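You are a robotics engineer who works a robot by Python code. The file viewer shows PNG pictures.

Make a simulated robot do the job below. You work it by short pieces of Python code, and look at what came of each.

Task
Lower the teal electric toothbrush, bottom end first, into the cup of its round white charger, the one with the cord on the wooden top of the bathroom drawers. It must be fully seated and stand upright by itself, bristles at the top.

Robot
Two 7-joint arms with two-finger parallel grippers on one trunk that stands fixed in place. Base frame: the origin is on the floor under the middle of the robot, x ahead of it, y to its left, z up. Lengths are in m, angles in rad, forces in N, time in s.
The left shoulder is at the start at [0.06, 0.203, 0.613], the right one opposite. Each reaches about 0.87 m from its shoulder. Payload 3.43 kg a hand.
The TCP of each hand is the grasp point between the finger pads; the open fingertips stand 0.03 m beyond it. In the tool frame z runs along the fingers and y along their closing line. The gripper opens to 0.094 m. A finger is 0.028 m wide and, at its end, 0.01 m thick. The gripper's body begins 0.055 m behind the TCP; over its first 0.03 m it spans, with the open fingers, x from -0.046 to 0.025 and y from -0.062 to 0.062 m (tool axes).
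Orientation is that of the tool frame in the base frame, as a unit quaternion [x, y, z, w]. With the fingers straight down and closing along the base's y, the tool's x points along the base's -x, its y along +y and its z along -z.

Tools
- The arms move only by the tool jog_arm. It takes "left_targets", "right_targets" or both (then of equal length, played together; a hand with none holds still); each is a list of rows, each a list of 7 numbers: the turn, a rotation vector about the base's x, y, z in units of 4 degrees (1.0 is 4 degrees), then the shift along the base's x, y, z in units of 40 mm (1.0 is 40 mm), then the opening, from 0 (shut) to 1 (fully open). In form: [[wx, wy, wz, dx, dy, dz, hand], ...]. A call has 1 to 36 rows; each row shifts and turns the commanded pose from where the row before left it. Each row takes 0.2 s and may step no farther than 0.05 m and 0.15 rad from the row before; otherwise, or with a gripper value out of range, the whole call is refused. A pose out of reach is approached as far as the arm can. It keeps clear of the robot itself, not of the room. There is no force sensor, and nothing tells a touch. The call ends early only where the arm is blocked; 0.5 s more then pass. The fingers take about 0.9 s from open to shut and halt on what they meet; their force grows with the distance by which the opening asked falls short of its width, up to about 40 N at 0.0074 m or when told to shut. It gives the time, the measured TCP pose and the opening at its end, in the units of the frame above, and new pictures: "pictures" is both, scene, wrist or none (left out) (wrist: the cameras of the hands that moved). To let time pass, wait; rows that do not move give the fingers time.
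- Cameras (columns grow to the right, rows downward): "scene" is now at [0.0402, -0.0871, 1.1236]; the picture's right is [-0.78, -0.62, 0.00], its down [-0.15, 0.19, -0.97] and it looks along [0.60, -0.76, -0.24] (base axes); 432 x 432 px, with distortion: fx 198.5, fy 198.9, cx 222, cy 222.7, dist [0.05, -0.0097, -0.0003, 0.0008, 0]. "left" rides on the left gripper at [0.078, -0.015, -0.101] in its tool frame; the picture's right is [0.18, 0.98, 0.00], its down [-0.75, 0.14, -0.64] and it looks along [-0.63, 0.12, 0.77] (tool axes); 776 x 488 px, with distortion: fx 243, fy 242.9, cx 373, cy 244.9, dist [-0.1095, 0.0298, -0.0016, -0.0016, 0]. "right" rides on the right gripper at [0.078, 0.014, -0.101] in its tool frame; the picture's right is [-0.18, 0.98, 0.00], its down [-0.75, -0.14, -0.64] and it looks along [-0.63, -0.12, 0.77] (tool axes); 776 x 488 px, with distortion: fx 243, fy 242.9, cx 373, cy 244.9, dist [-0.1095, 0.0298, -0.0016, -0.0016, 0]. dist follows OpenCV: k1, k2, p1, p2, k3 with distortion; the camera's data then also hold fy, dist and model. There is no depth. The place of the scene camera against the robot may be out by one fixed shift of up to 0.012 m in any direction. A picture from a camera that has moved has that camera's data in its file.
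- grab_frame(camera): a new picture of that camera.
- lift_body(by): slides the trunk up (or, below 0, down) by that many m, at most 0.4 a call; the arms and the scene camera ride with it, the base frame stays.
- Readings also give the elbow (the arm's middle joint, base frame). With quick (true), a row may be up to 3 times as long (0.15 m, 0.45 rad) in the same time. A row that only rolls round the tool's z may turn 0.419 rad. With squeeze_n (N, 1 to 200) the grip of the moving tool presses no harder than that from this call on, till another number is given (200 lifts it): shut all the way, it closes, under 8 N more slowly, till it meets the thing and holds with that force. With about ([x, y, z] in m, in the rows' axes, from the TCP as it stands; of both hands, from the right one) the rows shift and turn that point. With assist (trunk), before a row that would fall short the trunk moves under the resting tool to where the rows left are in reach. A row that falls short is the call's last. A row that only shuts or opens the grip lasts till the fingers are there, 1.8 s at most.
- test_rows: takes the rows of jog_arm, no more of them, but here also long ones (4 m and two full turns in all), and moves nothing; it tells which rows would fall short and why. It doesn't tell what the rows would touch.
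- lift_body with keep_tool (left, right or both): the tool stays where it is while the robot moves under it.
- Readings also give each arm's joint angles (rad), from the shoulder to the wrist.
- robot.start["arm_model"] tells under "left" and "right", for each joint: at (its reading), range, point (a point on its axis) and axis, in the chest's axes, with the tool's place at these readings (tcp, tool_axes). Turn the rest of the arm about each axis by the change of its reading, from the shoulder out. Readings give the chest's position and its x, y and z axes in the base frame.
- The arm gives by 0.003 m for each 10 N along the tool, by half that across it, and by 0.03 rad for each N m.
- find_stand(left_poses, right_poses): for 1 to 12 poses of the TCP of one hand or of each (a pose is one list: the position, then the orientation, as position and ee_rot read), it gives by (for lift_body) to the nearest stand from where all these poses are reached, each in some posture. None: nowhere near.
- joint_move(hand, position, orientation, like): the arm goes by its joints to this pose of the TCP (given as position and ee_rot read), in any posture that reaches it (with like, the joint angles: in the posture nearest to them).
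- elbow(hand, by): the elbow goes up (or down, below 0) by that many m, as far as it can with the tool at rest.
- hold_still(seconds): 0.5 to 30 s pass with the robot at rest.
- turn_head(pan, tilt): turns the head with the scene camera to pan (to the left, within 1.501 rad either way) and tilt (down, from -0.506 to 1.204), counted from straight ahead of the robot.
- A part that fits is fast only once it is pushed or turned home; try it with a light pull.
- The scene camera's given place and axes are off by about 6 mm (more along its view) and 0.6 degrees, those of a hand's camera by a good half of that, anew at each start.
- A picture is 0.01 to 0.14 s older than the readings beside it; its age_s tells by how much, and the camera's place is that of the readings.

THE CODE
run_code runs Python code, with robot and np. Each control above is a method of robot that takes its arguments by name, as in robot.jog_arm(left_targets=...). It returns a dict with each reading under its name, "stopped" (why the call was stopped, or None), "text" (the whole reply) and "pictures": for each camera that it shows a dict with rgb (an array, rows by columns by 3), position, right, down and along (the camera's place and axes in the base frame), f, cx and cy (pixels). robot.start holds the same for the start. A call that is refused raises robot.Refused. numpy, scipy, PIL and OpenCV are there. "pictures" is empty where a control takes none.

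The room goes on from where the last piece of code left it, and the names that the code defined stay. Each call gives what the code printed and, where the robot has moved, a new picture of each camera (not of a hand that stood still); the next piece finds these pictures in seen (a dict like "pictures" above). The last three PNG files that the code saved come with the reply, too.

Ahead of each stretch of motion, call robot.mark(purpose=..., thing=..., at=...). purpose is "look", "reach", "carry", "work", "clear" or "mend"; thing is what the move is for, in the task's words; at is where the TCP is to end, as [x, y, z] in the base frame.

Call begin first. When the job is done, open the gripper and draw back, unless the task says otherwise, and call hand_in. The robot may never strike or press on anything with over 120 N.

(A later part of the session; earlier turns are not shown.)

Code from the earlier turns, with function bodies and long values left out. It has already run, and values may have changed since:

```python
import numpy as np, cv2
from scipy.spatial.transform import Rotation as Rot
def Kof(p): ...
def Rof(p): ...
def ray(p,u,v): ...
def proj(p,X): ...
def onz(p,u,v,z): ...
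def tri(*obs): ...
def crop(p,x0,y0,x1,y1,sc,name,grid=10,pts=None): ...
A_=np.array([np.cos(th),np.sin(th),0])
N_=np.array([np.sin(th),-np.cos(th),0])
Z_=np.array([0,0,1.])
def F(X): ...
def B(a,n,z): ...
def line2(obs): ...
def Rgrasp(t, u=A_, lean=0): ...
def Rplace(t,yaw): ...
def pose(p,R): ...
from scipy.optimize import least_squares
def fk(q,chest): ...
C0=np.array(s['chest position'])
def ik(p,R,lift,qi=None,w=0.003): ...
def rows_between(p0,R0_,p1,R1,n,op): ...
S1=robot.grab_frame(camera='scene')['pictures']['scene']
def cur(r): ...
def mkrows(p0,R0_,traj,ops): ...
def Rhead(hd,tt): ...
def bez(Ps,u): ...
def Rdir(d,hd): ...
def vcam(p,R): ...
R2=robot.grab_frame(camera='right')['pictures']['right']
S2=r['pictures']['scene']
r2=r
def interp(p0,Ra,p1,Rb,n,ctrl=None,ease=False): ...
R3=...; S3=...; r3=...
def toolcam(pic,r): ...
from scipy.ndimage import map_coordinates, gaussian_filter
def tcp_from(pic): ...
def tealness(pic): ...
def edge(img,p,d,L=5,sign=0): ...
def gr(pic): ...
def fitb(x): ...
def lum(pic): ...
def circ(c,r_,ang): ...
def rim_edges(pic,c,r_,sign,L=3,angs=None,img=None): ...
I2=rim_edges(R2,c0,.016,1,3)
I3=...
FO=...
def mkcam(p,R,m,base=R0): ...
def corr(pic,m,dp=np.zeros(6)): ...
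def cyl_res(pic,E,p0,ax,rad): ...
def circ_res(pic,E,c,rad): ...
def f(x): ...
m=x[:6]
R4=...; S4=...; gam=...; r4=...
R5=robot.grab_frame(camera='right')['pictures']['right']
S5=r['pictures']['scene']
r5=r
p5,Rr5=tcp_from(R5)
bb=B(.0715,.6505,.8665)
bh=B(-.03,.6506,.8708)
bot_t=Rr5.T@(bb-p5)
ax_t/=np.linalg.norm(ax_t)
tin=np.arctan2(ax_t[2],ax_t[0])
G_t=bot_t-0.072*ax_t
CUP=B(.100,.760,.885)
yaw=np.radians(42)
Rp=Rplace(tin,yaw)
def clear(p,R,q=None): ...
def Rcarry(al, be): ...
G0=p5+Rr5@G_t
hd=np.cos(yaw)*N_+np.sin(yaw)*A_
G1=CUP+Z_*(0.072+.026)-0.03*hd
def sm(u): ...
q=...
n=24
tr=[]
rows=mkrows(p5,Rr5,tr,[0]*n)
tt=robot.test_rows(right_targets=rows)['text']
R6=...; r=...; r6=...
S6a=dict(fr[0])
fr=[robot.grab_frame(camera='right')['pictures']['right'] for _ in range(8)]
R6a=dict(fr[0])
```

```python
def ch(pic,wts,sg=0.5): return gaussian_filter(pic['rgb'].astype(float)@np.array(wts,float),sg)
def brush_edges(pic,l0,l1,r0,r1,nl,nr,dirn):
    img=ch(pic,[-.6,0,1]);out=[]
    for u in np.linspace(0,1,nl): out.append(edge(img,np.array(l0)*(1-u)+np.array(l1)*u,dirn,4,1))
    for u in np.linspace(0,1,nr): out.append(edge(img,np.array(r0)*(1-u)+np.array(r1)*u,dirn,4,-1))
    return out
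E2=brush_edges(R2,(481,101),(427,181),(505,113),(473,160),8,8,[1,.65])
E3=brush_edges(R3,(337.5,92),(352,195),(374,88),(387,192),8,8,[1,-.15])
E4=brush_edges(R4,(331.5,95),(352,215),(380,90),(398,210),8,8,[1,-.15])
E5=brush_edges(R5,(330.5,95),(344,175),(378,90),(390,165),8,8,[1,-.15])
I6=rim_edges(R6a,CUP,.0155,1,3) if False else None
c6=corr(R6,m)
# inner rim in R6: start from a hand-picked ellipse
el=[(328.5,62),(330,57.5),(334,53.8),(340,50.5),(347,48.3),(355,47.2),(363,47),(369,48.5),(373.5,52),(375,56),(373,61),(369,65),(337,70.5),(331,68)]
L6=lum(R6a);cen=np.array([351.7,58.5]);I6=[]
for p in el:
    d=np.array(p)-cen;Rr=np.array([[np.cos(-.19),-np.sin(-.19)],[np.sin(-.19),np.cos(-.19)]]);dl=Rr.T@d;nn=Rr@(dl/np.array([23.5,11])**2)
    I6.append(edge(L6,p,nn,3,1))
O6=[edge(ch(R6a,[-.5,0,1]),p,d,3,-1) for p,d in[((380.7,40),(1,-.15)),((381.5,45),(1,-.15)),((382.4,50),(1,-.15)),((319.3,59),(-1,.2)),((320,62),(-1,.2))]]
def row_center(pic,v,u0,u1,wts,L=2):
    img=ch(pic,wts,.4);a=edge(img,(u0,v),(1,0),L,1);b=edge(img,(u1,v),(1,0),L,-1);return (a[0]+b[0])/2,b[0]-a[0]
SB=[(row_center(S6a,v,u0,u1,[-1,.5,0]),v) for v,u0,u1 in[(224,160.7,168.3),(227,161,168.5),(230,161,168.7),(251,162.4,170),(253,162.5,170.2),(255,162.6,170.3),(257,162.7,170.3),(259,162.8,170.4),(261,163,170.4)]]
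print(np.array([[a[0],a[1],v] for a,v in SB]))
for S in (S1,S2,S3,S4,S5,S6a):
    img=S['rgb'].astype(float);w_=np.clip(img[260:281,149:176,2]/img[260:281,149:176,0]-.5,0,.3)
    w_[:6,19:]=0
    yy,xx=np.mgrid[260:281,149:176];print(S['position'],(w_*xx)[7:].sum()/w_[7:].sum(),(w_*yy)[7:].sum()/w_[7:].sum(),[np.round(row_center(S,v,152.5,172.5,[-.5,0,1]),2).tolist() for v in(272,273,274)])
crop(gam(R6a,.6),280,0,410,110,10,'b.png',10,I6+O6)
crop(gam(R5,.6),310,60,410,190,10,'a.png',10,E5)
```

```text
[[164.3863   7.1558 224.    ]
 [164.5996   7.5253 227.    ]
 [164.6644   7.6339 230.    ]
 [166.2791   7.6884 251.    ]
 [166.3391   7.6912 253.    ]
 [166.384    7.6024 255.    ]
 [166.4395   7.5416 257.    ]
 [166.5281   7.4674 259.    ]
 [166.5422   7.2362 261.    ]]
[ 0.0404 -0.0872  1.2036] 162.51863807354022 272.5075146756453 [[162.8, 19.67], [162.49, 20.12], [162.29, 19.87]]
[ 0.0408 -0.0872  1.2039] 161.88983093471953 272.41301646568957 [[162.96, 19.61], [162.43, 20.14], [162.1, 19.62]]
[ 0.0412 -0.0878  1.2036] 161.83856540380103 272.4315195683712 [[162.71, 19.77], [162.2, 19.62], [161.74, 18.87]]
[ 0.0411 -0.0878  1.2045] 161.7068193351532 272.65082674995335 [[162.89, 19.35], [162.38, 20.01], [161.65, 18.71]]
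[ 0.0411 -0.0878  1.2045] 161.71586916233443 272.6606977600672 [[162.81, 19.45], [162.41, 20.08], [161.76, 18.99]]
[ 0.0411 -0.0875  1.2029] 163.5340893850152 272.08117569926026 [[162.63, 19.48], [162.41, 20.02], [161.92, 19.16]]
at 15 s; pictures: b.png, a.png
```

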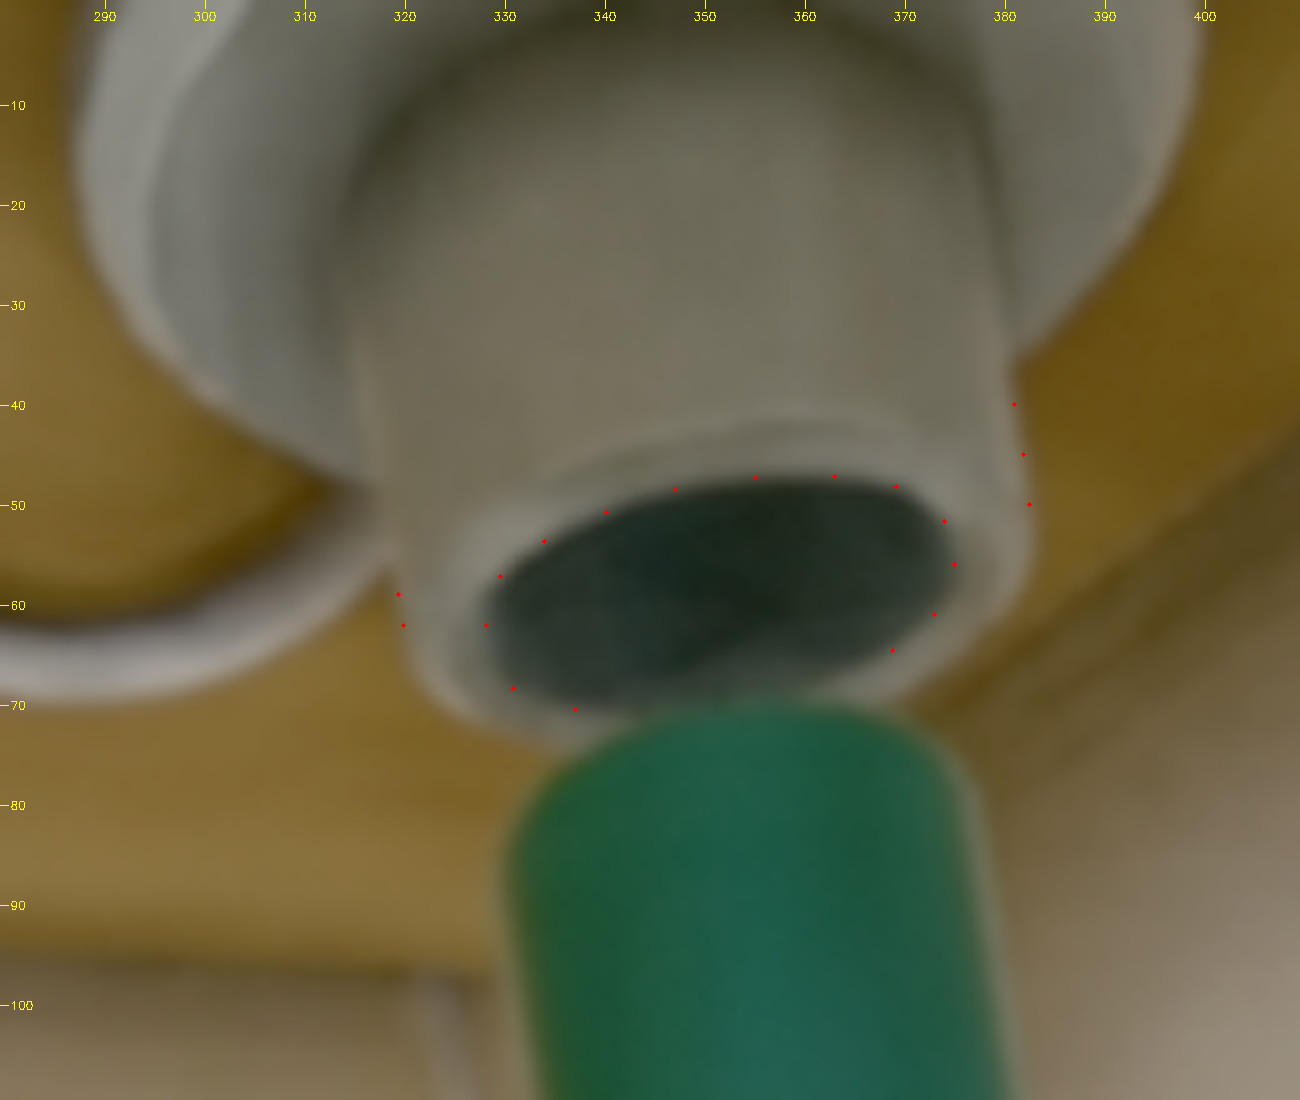

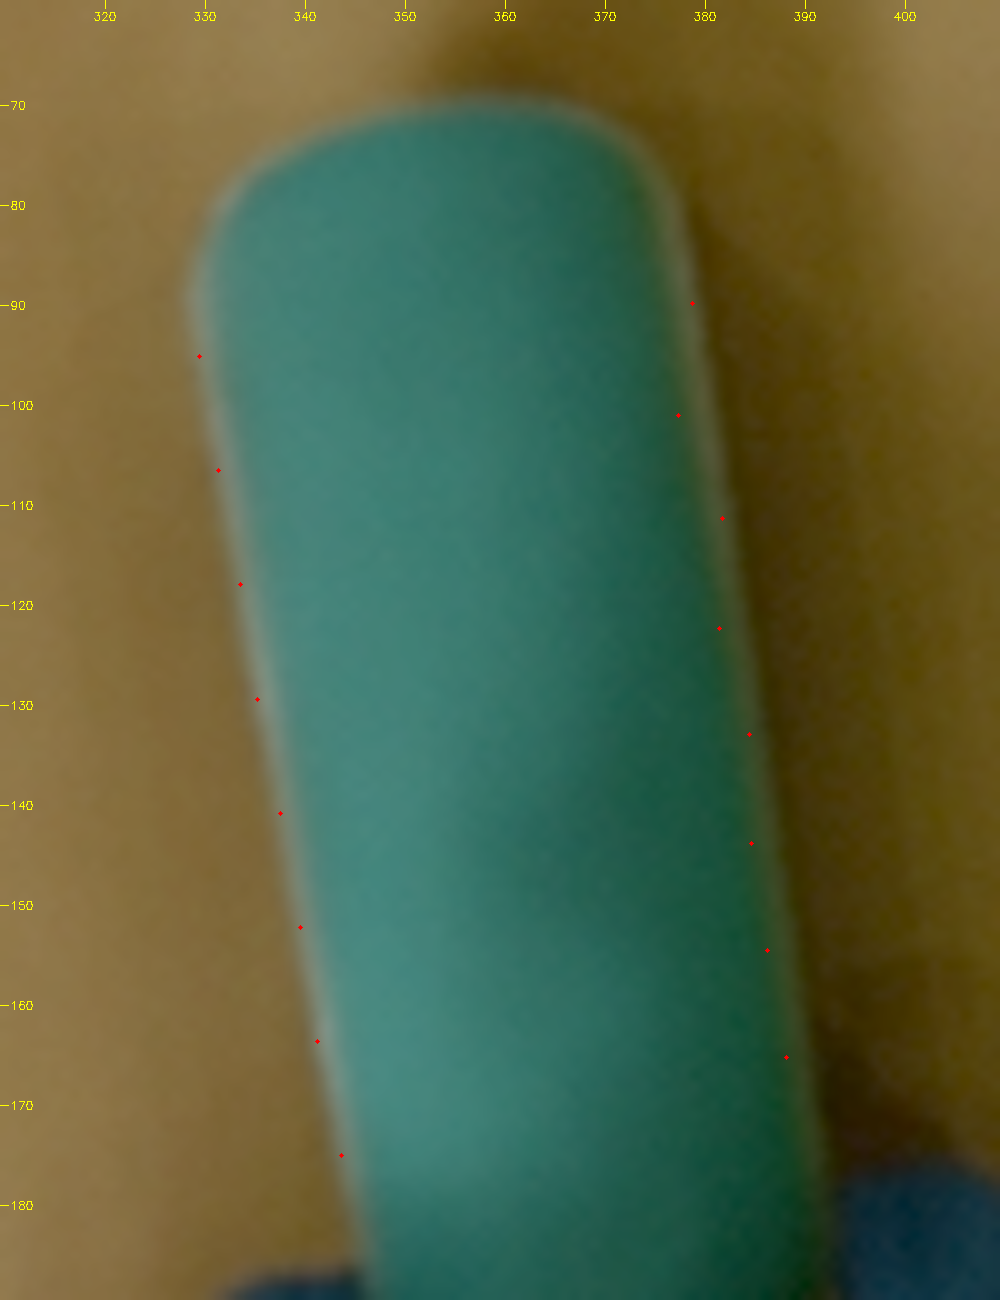

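```python
def brush_edges(pic,l0,l1,r0,r1,nl,nr,dirn):
    img=np.sqrt(ch(pic,[0,0,1],.6)+3);out=[]
    for u in np.linspace(0,1,nl): out.append(edge(img,np.array(l0)*(1-u)+np.array(l1)*u,dirn,2.5,1))
    for u in np.linspace(0,1,nr): out.append(edge(img,np.array(r0)*(1-u)+np.array(r1)*u,dirn,2.5,-1))
    return out
E2=brush_edges(R2,(480.5,101),(426,181),(506,113.5),(474,160.5),8,8,[1,.65])
E3=brush_edges(R3,(336.5,92),(351.5,195),(374.5,88),(388,192),8,8,[1,-.15])
E4=brush_edges(R4,(330.5,95),(351,215),(381,90),(398.5,210),8,8,[1,-.15])
E5=brush_edges(R5,(329,95),(343,175),(379.5,90),(390.5,165),8,8,[1,-.15])
FO+=[(.0491,1,1,412.2,176),(.0491,1,-1,328.5,190),(.0491,-1,-1,339,224)]
def avgtcp(pic,rr):
    p,R=tcp_from(pic);p2,R2_=cur(rr)
    return (p+p2)/2,Rot.from_matrix([R,R2_]).mean().as_matrix()
views={2:(R2,r2),3:(R3,r3),4:(R4,r4),5:(R5,r5),6:(R6,r6)}
for k,(pic,rr) in views.items():
    p,R=tcp_from(pic);p2,R2_=cur(rr);print(k,p-p2,Rot.from_matrix(R@R2_.T).as_rotvec())
RIM={2:I2,3:I3,6:I6};OUT={6:O6}
SCN={6:(S6a,[(a[0],v) for a,v in SB[1:8]],(162.35,272.7))}
def solve(verbose=True):
    keys=sorted(views);base={k:avgtcp(*views[k]) for k in keys}
    def unpack(x):
        P={k:(base[k][0]+x[32+6*i:35+6*i],Rot.from_rotvec(x[35+6*i:38+6*i]).as_matrix()@base[k][1]) for i,k in enumerate(keys)}
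        return P
    def f(x):
        m=x[:6];w,gofs=x[6:8];b=x[8:13];c=B(*x[13:16]);ri,ro=x[16:18];h=x[18:22];sc=x[22:28];zt=x[28];taper=x[29]
        P=unpack(x);C={k:mkcam(*P[k],m) for k in keys};T=mkcam(np.zeros(3),np.eye(3),m)
        res=[(proj(T,[sx*w,sy*(g/2+gofs),.03])[0]-[u,v])/.6 for g,sx,sy,u,v in FO]
        p0=B(0.07,b[0],b[1]);p1=B(-0.03,b[2],b[3]);ax=(p1-p0)/np.linalg.norm(p1-p0)
        for k,E in((2,E2),(3,E3),(4,E4)): res.append(cyl_res(C[k],E,p0,ax,b[4])/.0006)
        h0=np.array([.0637,h[0],h[1]]);h1=np.array([0,h[2],h[3]]);hx=(h1-h0)/np.linalg.norm(h1-h0)
        res.append(cyl_res(T,E5,h0,hx,b[4])/.0005)
        for hh in(h0,h1):
            X=P[5][0]+P[5][1]@hh;dv=X-p0;dv-=ax*(dv@ax);res.append([dv[2]/.0007,dv@N_/.0012])
        res.append([(h[0])/.002,h[2]/.0005,(b[4]-.0136)/.0004])
        for k,E in RIM.items(): res.append(circ_res(C[k],E,c,ri)/.6)
        for k,E in OUT.items(): res.append(cyl_res(C[k],E,c,Z_,ro)/.0004)
        for k,(S,bc,cc) in SCN.items():
            Sc=dict(S);Sc['position']=S['position']+sc[:3];Rr=Rot.from_rotvec(sc[3:]).as_matrix()@Rof(S);Sc['right'],Sc['down'],Sc['along']=Rr.T
            X0=P[k][0]+P[k][1]@h0;axw=P[k][1]@hx;pj=proj(Sc,[X0-.01*axw,X0+.14*axw]);
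            res.append([(np.interp(v,pj[::-1,1],pj[::-1,0])-u)/.3 for u,v in bc])
            pj=proj(Sc,c-Z_*.027)[0];res.append([(pj[0]-cc[0])/.2,(pj[1]-cc[1])/1.])
        res+=[m[:3]/.002,m[3:]/.004,[(w-.0135)/.001,gofs/.001],sc[:3]/.008,sc[3:]/.008,x[28:32]/.001]
        for i,k in enumerate(keys): res+=[x[32+6*i:35+6*i]/.001,x[35+6*i:38+6*i]/.003]
        return np.concatenate(res)
    x0=np.r_[m,.0132,0,.6505,.866,.6505,.87,.0135,.1,.76,.885,.0155,.0205,0,.0497,0,.0203,np.zeros(10),np.zeros(6*len(keys))]
    o=least_squares(f,x0,x_scale=.001);x=o.x;cov=np.linalg.inv(o.jac.T@o.jac)
    def rel(x,k=keys[-1]):
        P=unpack(x);h=x[18:22];h0=np.array([.0637,h[0],h[1]]);h1=np.array([0,h[2],h[3]]);hx=(h1-h0)/np.linalg.norm(h1-h0)
        X0=P[k][0]+P[k][1]@h0;axw=P[k][1]@hx;d=B(*x[13:16])-X0;lat=np.cross(Z_,hd)
        return np.array([d@hd,d@lat,d[2],axw@hd,axw@lat])
    J=np.array([(rel(x+np.eye(len(x))[i]*1e-6)-rel(x))/1e-6 for i in range(len(x))]).T
    if verbose:
        print('mount',x[:6],'brush',x[8:13],'cup',x[13:18],'hand',x[18:22],'scene',x[22:28],'cost',o.cost,len(o.fun),np.abs(o.fun).max())
        print('poses',x[32:].reshape(-1,6))
        print('cup - brush end: fwd,left,z; axis lean fwd,left',rel(x),'sd',np.sqrt(np.diag(J@cov@J.T)))
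    return x,unpack(x),rel(x)
x,P,rl=solve()
T=mkcam(np.zeros(3),np.eye(3),x[:6]);h=x[18:22];h0=np.array([.0637,h[0],h[1]]);h1=np.array([0,h[2],h[3]]);hx=(h1-h0)/np.linalg.norm(h1-h0)
e1=np.cross(hx,[0,1,0]);e1/=np.linalg.norm(e1);e2=np.cross(hx,e1)
crop(gam(R5,.6),310,60,410,190,10,'a.png',10,E5+list(proj(T,[h0+.0125*(np.cos(a)*e1+np.sin(a)*e2) for a in np.linspace(0,6.28,30)])))
```

```text
2 [ 0.003  -0.0002 -0.0001] [ 0.0016 -0.0014  0.0027]
3 [-0.0011  0.0002  0.0018] [-0.0009 -0.0009  0.003 ]
4 [ 0.0009  0.0009 -0.0009] [ 0.0011  0.0001 -0.0014]
5 [ 0.0015 -0.0003  0.0007] [-0.0006 -0.0046 -0.0015]
6 [-0.0003  0.0011  0.0021] [0.0032 0.0034 0.0003]
mount [-0.0028 -0.0004 -0.0014  0.0016  0.0001 -0.0068] brush [0.6507 0.8656 0.6507 0.8688 0.0138] cup [0.1019 0.7612 0.8838 0.0158 0.0208] hand [ 0.0003  0.0497 -0.      0.0214] scene [-0.     -0.0022 -0.0004 -0.003   0.0019 -0.003 ] cost 21.019351188076726 208 2.691813835983007
poses [[ 0.0002  0.0001 -0.0002  0.0001  0.0004  0.0007]
 [ 0.0006  0.0009  0.0002  0.0002 -0.001   0.001 ]
 [-0.0002  0.0002  0.0002  0.0001  0.      0.    ]
 [ 0.0001 -0.0001 -0.0003 -0.0002  0.0001 -0.0001]
 [-0.0006 -0.0011  0.0001 -0.0007  0.0001 -0.0003]]
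cup - brush end: fwd,left,z; axis lean fwd,left [ 0.0335 -0.0011 -0.0264  0.0107 -0.0116] sd [0.0016 0.0003 0.001  0.0151 0.0074]
at 15 s; pictures: a.png
```

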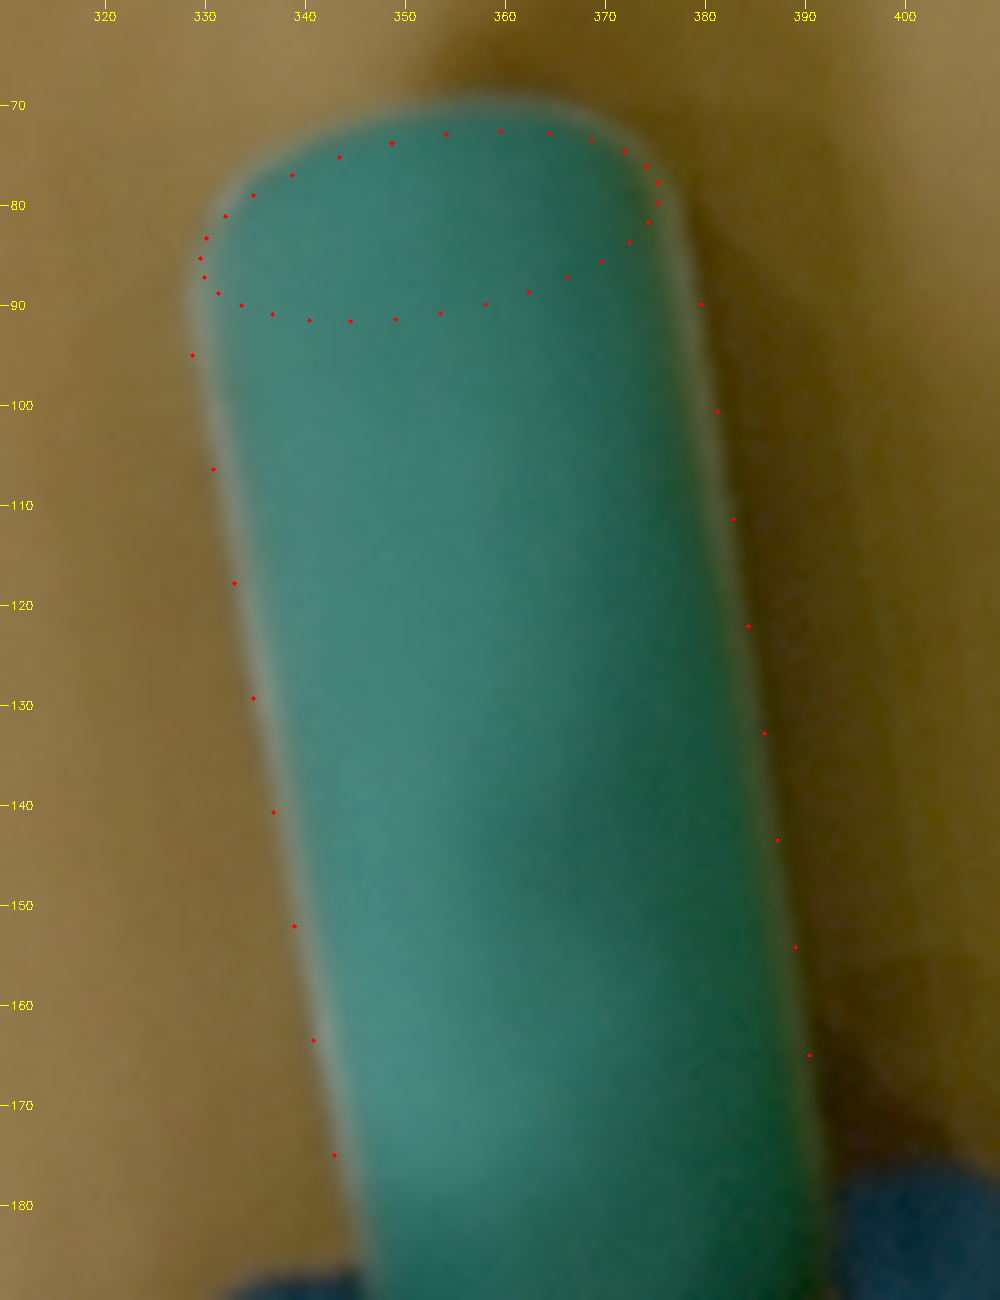

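```python
lat=np.cross(Z_,hd)
def move_end(d,rv,n,ctrl=None):
    # shift the brush's end by d and turn about it by rv
    k=max(P);p,R=P[k];e0=p+R@h0;out=[]
    for i in range(1,n+1):
        u=1-(1-i/n)**1.4
        e=bez([e0]+([e0+ctrl] if ctrl is not None else [])+[e0+d],u);Rn=Rot.from_rotvec(rv*u).as_matrix()@R
        out.append((e-Rn@h0,Rn))
    return mkrows(p,R,out,[0]*n)
axw=np.array(rl[3]*hd+rl[4]*lat+Z_);rv=np.cross(axw,Z_)*0.8
d=rl[0]*hd+rl[1]*lat-0.017*Z_
rows=move_end(d,rv,5,ctrl=0.8*(rl[0]*hd+rl[1]*lat)-0.004*Z_)
r=robot.jog_arm(right_targets=rows,pictures='both');print(r['text'])
def avg(cam,n=6):
    fr=[robot.grab_frame(camera=cam)['pictures'][cam] for _ in range(n)];d=dict(fr[-1]);d['rgb']=np.mean([f_['rgb'].astype(float) for f_ in fr],0);return d
R7=avg('right');S7=avg('scene');r7=r
c7=mkcam(*avgtcp(R7,r7),x[:6]);cc=B(*x[13:16])
crop(gam(R7,.6),290,10,420,120,10,'a.png',10,list(proj(c7,circ(cc,x[16],np.linspace(0,6.28,30)))))
crop(gam(S7,.6),145,240,185,285,24,'b.png',5)
```

```text
clock: 16.6
left_position: [0.425, 0.2023, 0.977]
left_ee_rot: [-0.001, 1.0, 0.001, -0.001]
left_finger_gap: 0.0941
left_joint angles: [-0.485, 0.22, -0.072, 1.03, -0.339, 2.014, 0.288]
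left_elbow: [0.1606, 0.2684, 1.0176]
right_position: [0.5883, -0.4665, 0.9714]
right_ee_rot: [0.022, 0.839, -0.017, 0.544]
right_finger_gap: 0.0267
right_joint angles: [0.065, 0.047, -0.267, 1.36, 0.234, 0.552, -0.618]
right_elbow: [0.1086, -0.3336, 1.0094]
right joints allow a turn about the tool's z of: [3.665, -2.269]
trunk travel left (down, up): [-0.248, 0.002]
chest position: [0.0021, -0.0001, 0.6921]
chest axes: [[1.0, 0.0, -0.002], [0.0, 1.0, 0.0007], [0.002, -0.0007, 1.0]]
head pan, tilt: [-0.899, 0.244]
at 17 s; pictures: scene, right, a.png, b.png
```

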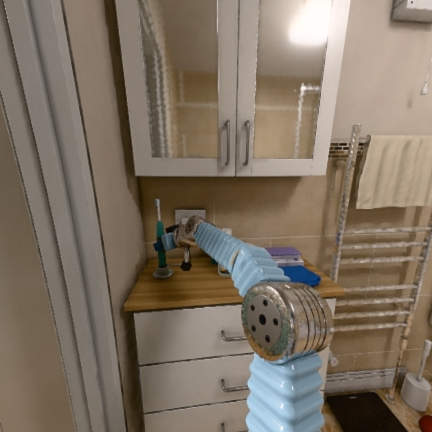

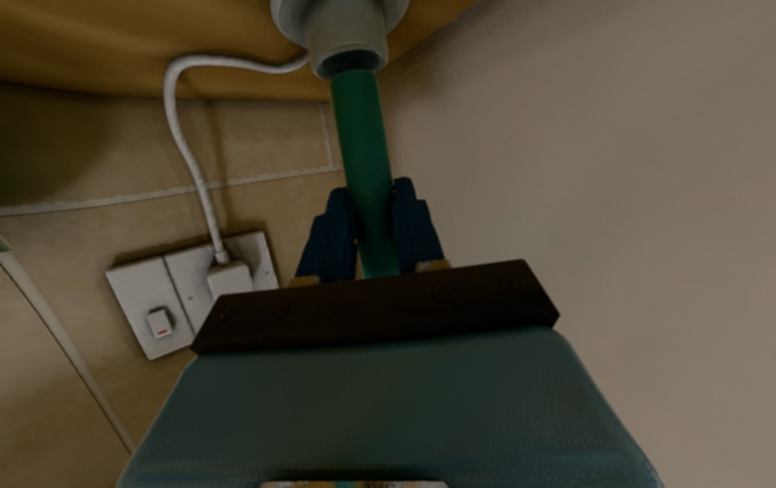

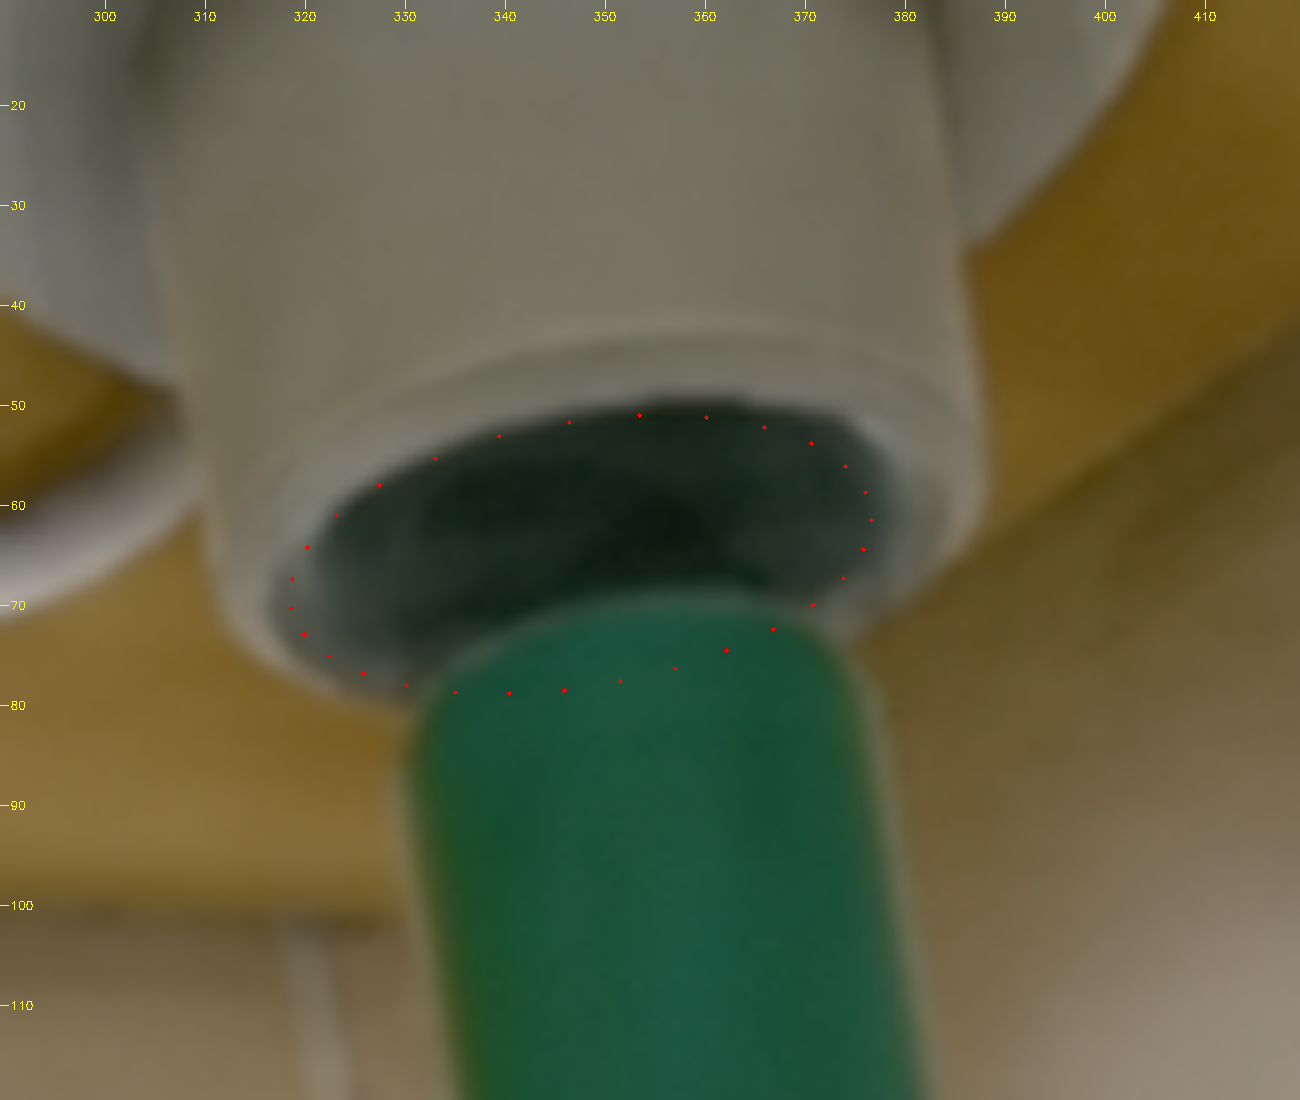

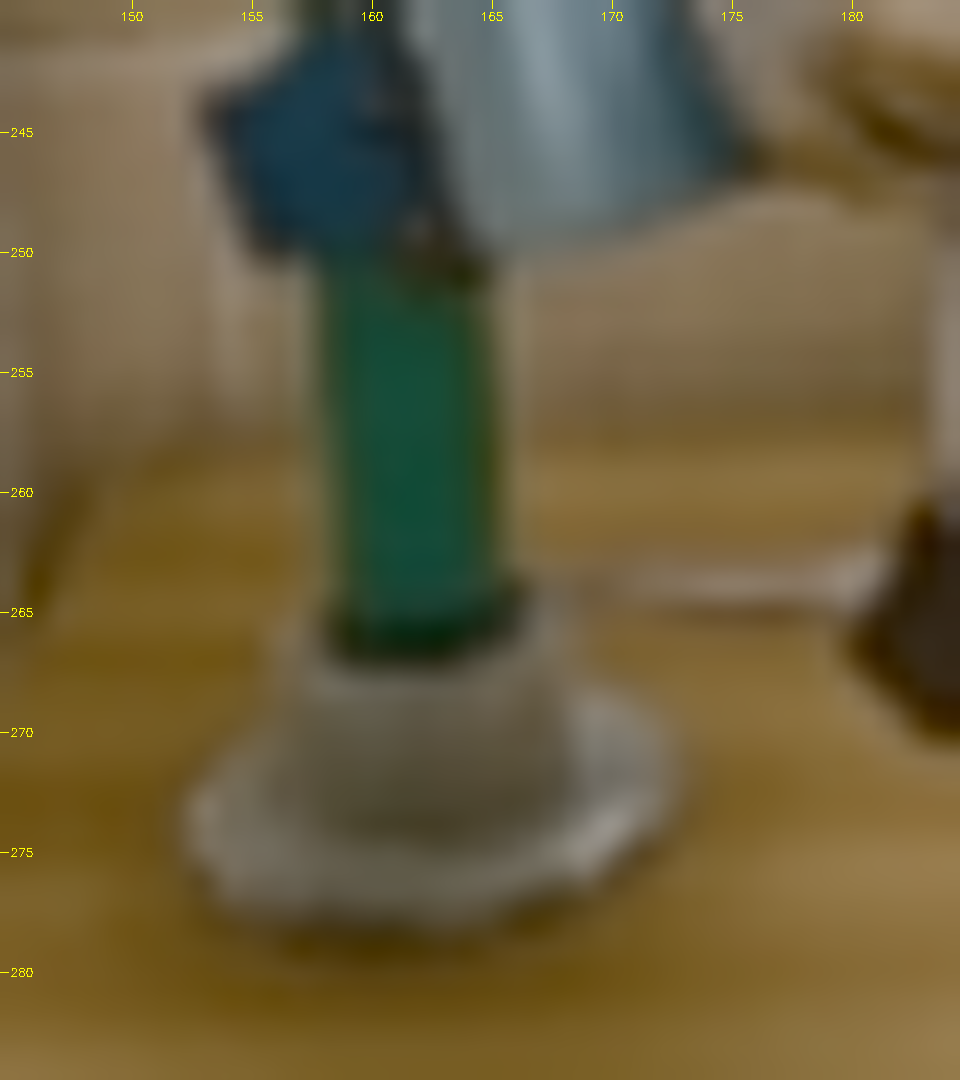

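```python
el=[(321.3,64),(323.5,60),(328,56.8),(334,54),(341,51.5),(349,50),(357,49.3),(366,50),(373,51.7),(377.5,55.5),(378.7,60),(376.5,65.5)]
L7=lum(R7);cen=np.array([350,63.5]);I7=[]
for p in el:
    d=np.array(p)-cen;Rr=np.array([[np.cos(-.19),-np.sin(-.19)],[np.sin(-.19),np.cos(-.19)]]);dl=Rr.T@d;nn=Rr@(dl/np.array([29,13])**2)
    I7.append(edge(L7,p,nn,2.5,1))
O7=[edge(ch(R7,[-.5,0,1]),p,d,3,-1) for p,d in[((386,39),(1,-.15)),((387,45),(1,-.15)),((388,51),(1,-.15)),((310,63),(-1,.2)),((310.6,66),(-1,.2))]]
SB7=[(row_center(S7,v,u0,u1,[-1,.5,0]),v) for v,u0,u1 in[(226,156.3,163.4),(228,156.3,163.6),(230,156.4,163.7),(253,157.8,165.3),(255,158,165.4),(257,158.2,165.5),(259,158.3,165.6),(261,158.4,165.6)]]
print(np.array([[a[0],a[1],v] for a,v in SB7]));print([np.round(row_center(S7,v,152.5,172.5,[-.5,0,1]),2).tolist() for v in(272,273,274)])
views[7]=(R7,r7);RIM[7]=I7;OUT[7]=O7;SCN[7]=(S7,[(a[0],v) for a,v in SB7[1:]],(162.35,272.7))
x,P,rl=solve()
c7=mkcam(*P[7],x[:6]);cc=B(*x[13:16])
crop(gam(R7,.6),290,10,420,120,10,'a.png',10,I7+O7)
crop(gam(S7,.7),130,185,200,290,10,'b.png',10,proj(S7,[cc+Z_*k for k in np.linspace(0,.25,11)]))
```

```text
[[159.3593   6.7653 226.    ]
 [159.5274   6.954  228.    ]
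 [159.6348   7.0823 230.    ]
 [161.3587   7.481  253.    ]
 [161.4535   7.5077 255.    ]
 [161.658    7.3183 257.    ]
 [161.8075   7.2571 259.    ]
 [161.8841   7.1054 261.    ]]
[[162.74, 19.69], [162.31, 19.87], [161.79, 18.91]]
mount [-0.003  -0.0005 -0.001   0.0014 -0.0002 -0.0077] brush [0.6505 0.8657 0.6506 0.8688 0.0138] cup [0.1019 0.7607 0.884  0.0158 0.0208] hand [ 0.0002  0.0493 -0.0001  0.0211] scene [-0.0009 -0.0017 -0.     -0.0049  0.0031 -0.0016] cost 27.267097157839437 240 2.6108360259872088
poses [[ 0.0002  0.0002 -0.0001  0.0002  0.0002  0.0012]
 [ 0.0006  0.001   0.0002  0.0003 -0.0011  0.0013]
 [-0.0003  0.0003  0.0002  0.0001  0.      0.0001]
 [ 0.     -0.     -0.0005 -0.0002  0.0002 -0.0001]
 [-0.0007 -0.0006 -0.     -0.0008  0.0004 -0.0003]
 [ 0.0003 -0.0009  0.0002 -0.0006 -0.0006 -0.0002]]
cup - brush end: fwd,left,z; axis lean fwd,left [ 0.0008  0.0001 -0.0094  0.0036  0.0015] sd [0.0013 0.0003 0.0008 0.0146 0.0073]
at 17 s; pictures: a.png, b.png
```

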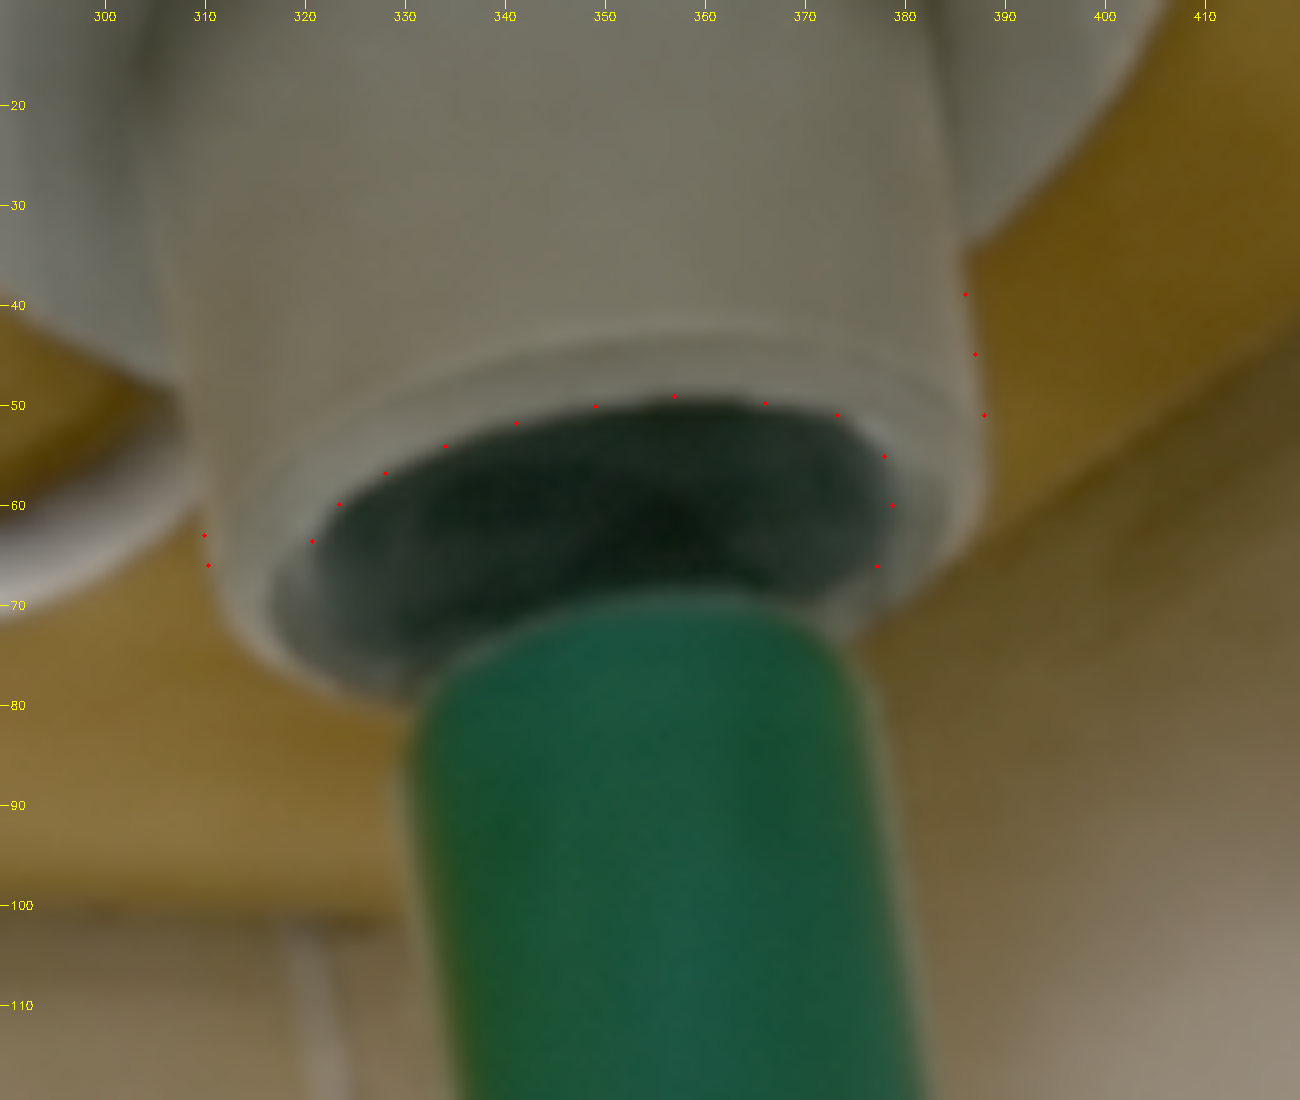

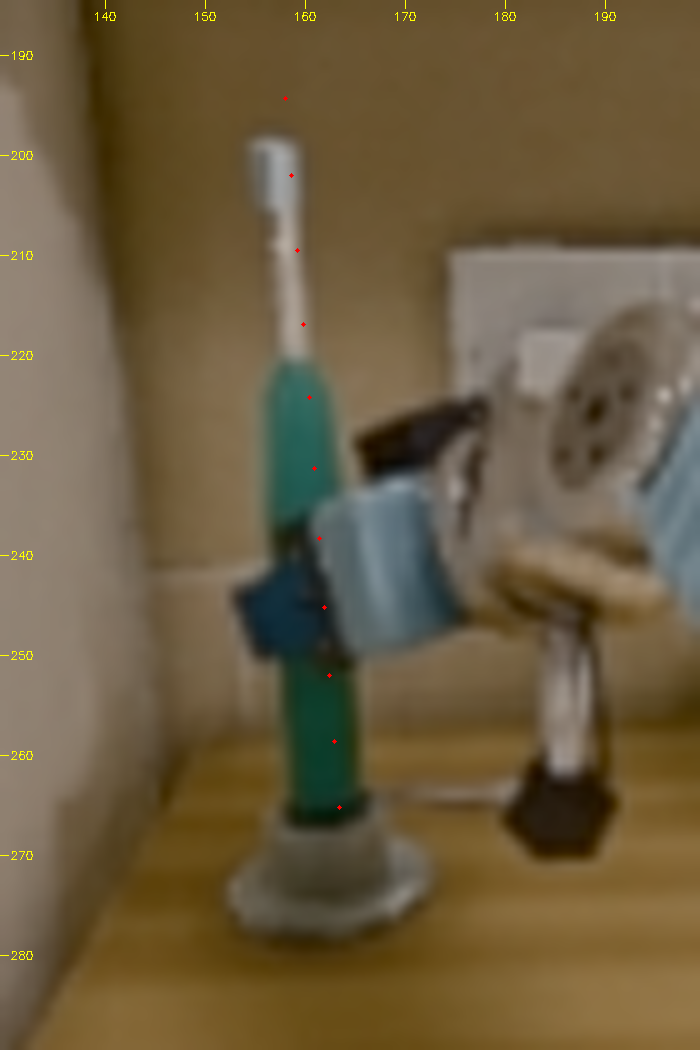

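```python
c2=mkcam(*P[2],x[:6]);c3=mkcam(*P[3],x[:6])
for z in (.851,.855,.858,.861,.864):
    print(z,[round(float(np.linalg.norm((onz(c,u,v,z)-cc)[:2])),4) for c,u,v in[(c2,542,150),(c2,545,138),(c3,505,45),(c3,482,28),(c2,529.5,145),(c2,530,160),(c3,452.5,22),(c3,474,63)]])
rows=move_end(rl[0]*hd+rl[1]*lat-0.0235*Z_,np.zeros(3),7,ctrl=rl[0]*hd+rl[1]*lat-0.004*Z_)
print(np.round(rows,3)[:,3:6])
robot.mark(purpose="carry",thing="teal electric toothbrush",at=list(map(float,P[7][0]-Z_*.033)))
r=robot.jog_arm(right_targets=rows,pictures='both');print(r['text'])
R8=avg('right');S8=avg('scene');r8=r
print(avgtcp(R8,r8)[0]-P[7][0])
c8=mkcam(*avgtcp(R8,r8),x[:6])
crop(gam(R8,.6),280,20,430,200,7,'a.png',10,list(proj(c8,circ(cc,x[16],np.linspace(0,6.28,30)))))
crop(gam(S8,.7),130,185,200,290,10,'b.png',10)
```

```text
0.851 [0.0109, 0.0113, 0.0173, 0.0142, 0.0324, 0.0309, 0.0346, 0.0333]
0.855 [0.0151, 0.0161, 0.0185, 0.0162, 0.0374, 0.0346, 0.0356, 0.0352]
0.858 [0.0187, 0.02, 0.0196, 0.0177, 0.0411, 0.0376, 0.0365, 0.0366]
0.861 [0.0224, 0.0239, 0.0208, 0.0193, 0.0448, 0.0408, 0.0373, 0.038]
0.864 [0.0263, 0.0279, 0.022, 0.0209, 0.0485, 0.044, 0.0383, 0.0394]
[[ 0.007  0.001 -0.053]
 [ 0.006  0.001 -0.076]
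 [ 0.004  0.    -0.093]
 [ 0.002  0.    -0.103]
 [ 0.001  0.    -0.104]
 [ 0.001  0.    -0.095]
 [ 0.     0.    -0.062]]
clock: 18.4
left_position: [0.425, 0.2023, 0.9769]
left_ee_rot: [-0.001, 1.0, 0.001, -0.001]
left_finger_gap: 0.0941
left_joint angles: [-0.485, 0.222, -0.072, 1.03, -0.339, 2.014, 0.288]
left_elbow: [0.1606, 0.2684, 1.0176]
right_position: [0.5901, -0.4675, 0.948]
right_ee_rot: [0.022, 0.839, -0.018, 0.544]
right_finger_gap: 0.0267
right_joint angles: [0.086, 0.042, -0.267, 1.436, 0.304, 0.489, -0.696]
right_elbow: [0.1075, -0.3325, 1.0094]
right joints allow a turn about the tool's z of: [3.665, -2.269]
trunk travel left (down, up): [-0.248, 0.002]
chest position: [0.0021, -0.0001, 0.6921]
chest axes: [[1.0, 0.0, -0.002], [0.0, 1.0, 0.0007], [0.002, -0.0007, 1.0]]
head pan, tilt: [-0.899, 0.244]
[ 0.0017 -0.0005 -0.0232]
at 18 s; pictures: scene, right, a.png, b.png
```

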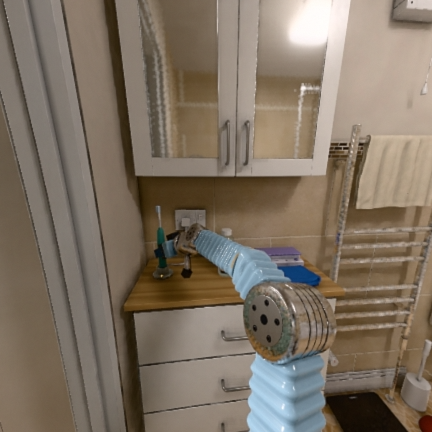

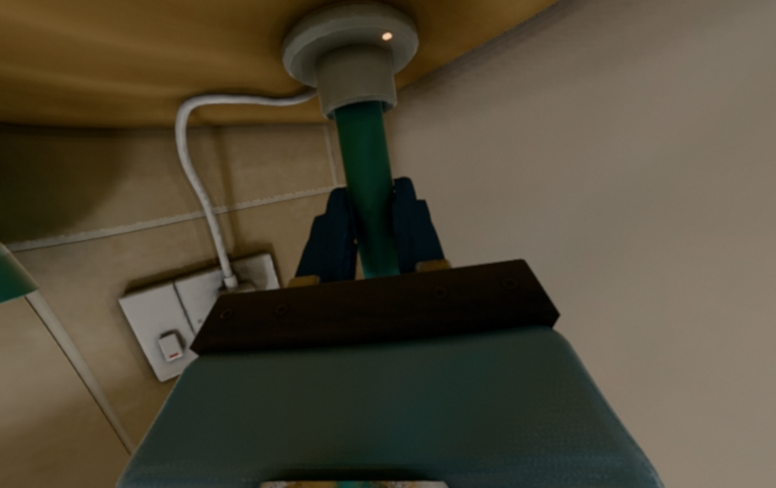

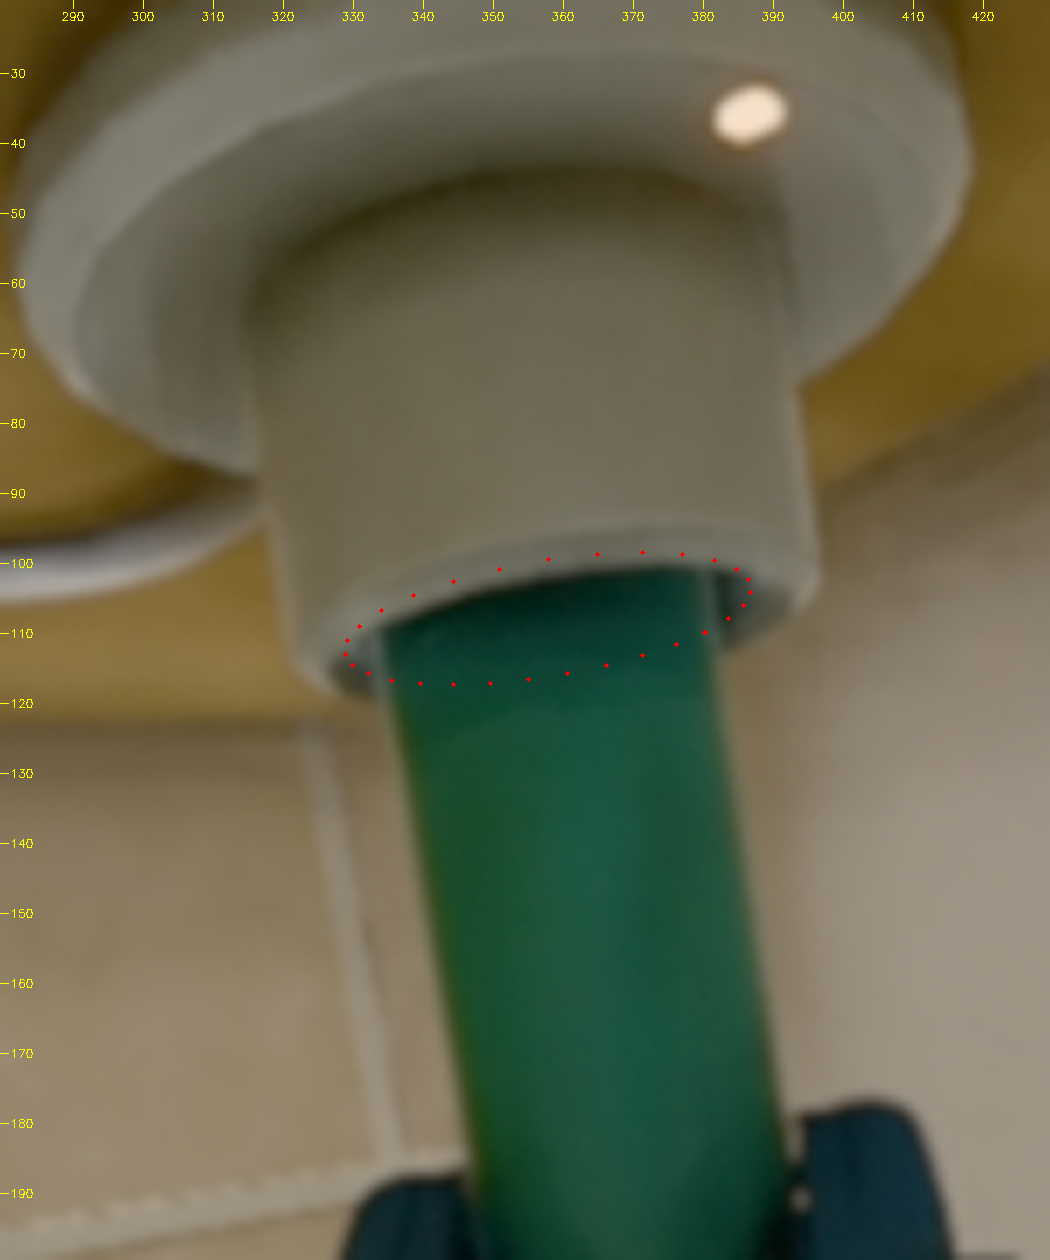

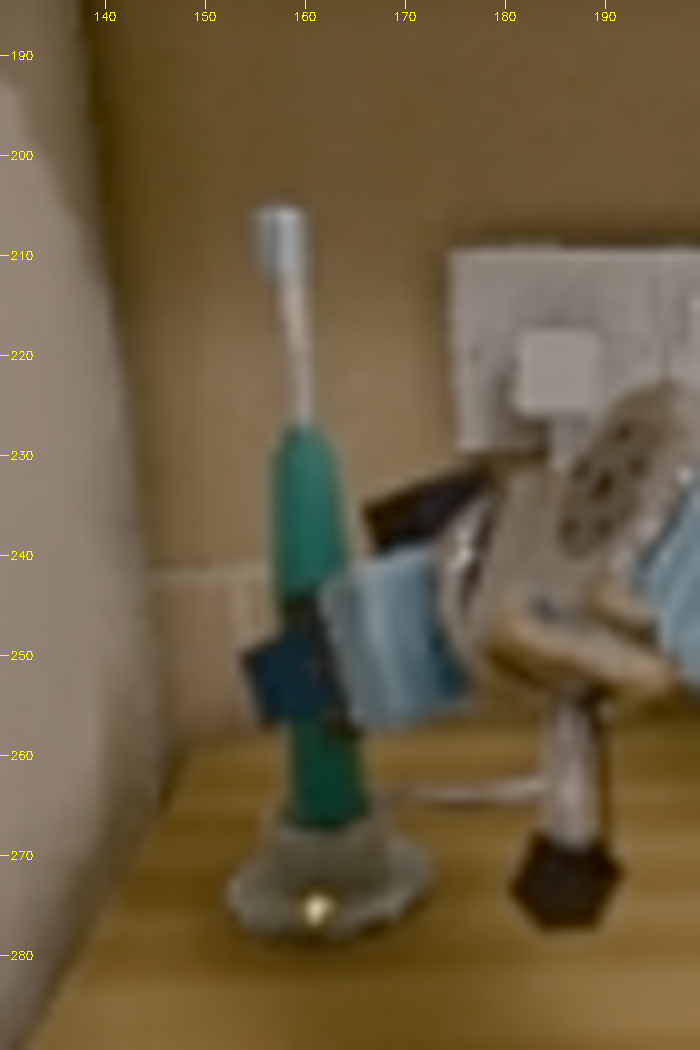

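```python
rows=[[0,0,0,0,0,-dz/.04,0] for dz in(.003,.0028,.0022,.0015)]
r=robot.jog_arm(right_targets=rows,pictures='both');print(r['text'])
R9=avg('right');S9=avg('scene');r9=r
print(avgtcp(R9,r9)[0]-avgtcp(R8,r8)[0],Rot.from_matrix(avgtcp(R9,r9)[1]@avgtcp(R8,r8)[1].T).as_rotvec())
def led(pic,u,v):
    im=pic['rgb'].mean(2);y0,x0=int(v-25),int(u-25);w=im[max(y0,0):y0+50,x0:x0+50];w=np.clip(w-0.7*w.max(),0,None);yy,xx=np.mgrid[max(y0,0):y0+50,x0:x0+50];return (w*xx).sum()/w.sum(),(w*yy).sum()/w.sum()
l8=led(R8,387,36);l9=led(R9,388,52);print(l8,l9)
X=onz(c8,*l8,.861)
for dz in(.005,.006,.007,.008,.009,.0095): print(dz,proj(c8,X+Z_*dz)[0])
crop(gam(R9,.6),270,10,430,290,5,'a.png',10)
crop(gam(S9,.7),130,185,200,290,10,'b.png',10)
```

```text
clock: 19.6
left_position: [0.4247, 0.2028, 0.9768]
left_ee_rot: [-0.001, 1.0, 0.0, -0.001]
left_finger_gap: 0.0941
left_joint angles: [-0.485, 0.222, -0.072, 1.031, -0.337, 2.012, 0.288]
left_elbow: [0.1606, 0.2684, 1.0176]
right_position: [0.5905, -0.467, 0.9435]
right_ee_rot: [0.022, 0.835, -0.021, 0.549]
right_finger_gap: 0.0267
right_joint angles: [0.091, 0.035, -0.265, 1.468, 0.339, 0.452, -0.737]
right_elbow: [0.1037, -0.3332, 1.0109]
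right joints allow a turn about the tool's z of: [3.665, -2.269]
trunk travel left (down, up): [-0.248, 0.002]
chest position: [0.0016, 0.0003, 0.6923]
chest axes: [[1.0, 0.0, -0.0012], [0.0, 1.0, 0.0001], [0.0012, -0.0001, 1.0]]
head pan, tilt: [-0.899, 0.244]
[ 0.0002  0.0004 -0.004 ] [-0.005  -0.0136 -0.0024]
(np.float64(386.602921361366), np.float64(35.80218956905564)) (np.float64(387.14118160670887), np.float64(45.09972698069317))
0.005 [388.2822  47.8391]
0.006 [388.6153  50.225 ]
0.007 [388.9474  52.6044]
0.008 [389.2786  54.9775]
0.009 [389.6088  57.3446]
0.0095 [389.7736  58.5259]
at 20 s; pictures: scene, right, a.png, b.png
```

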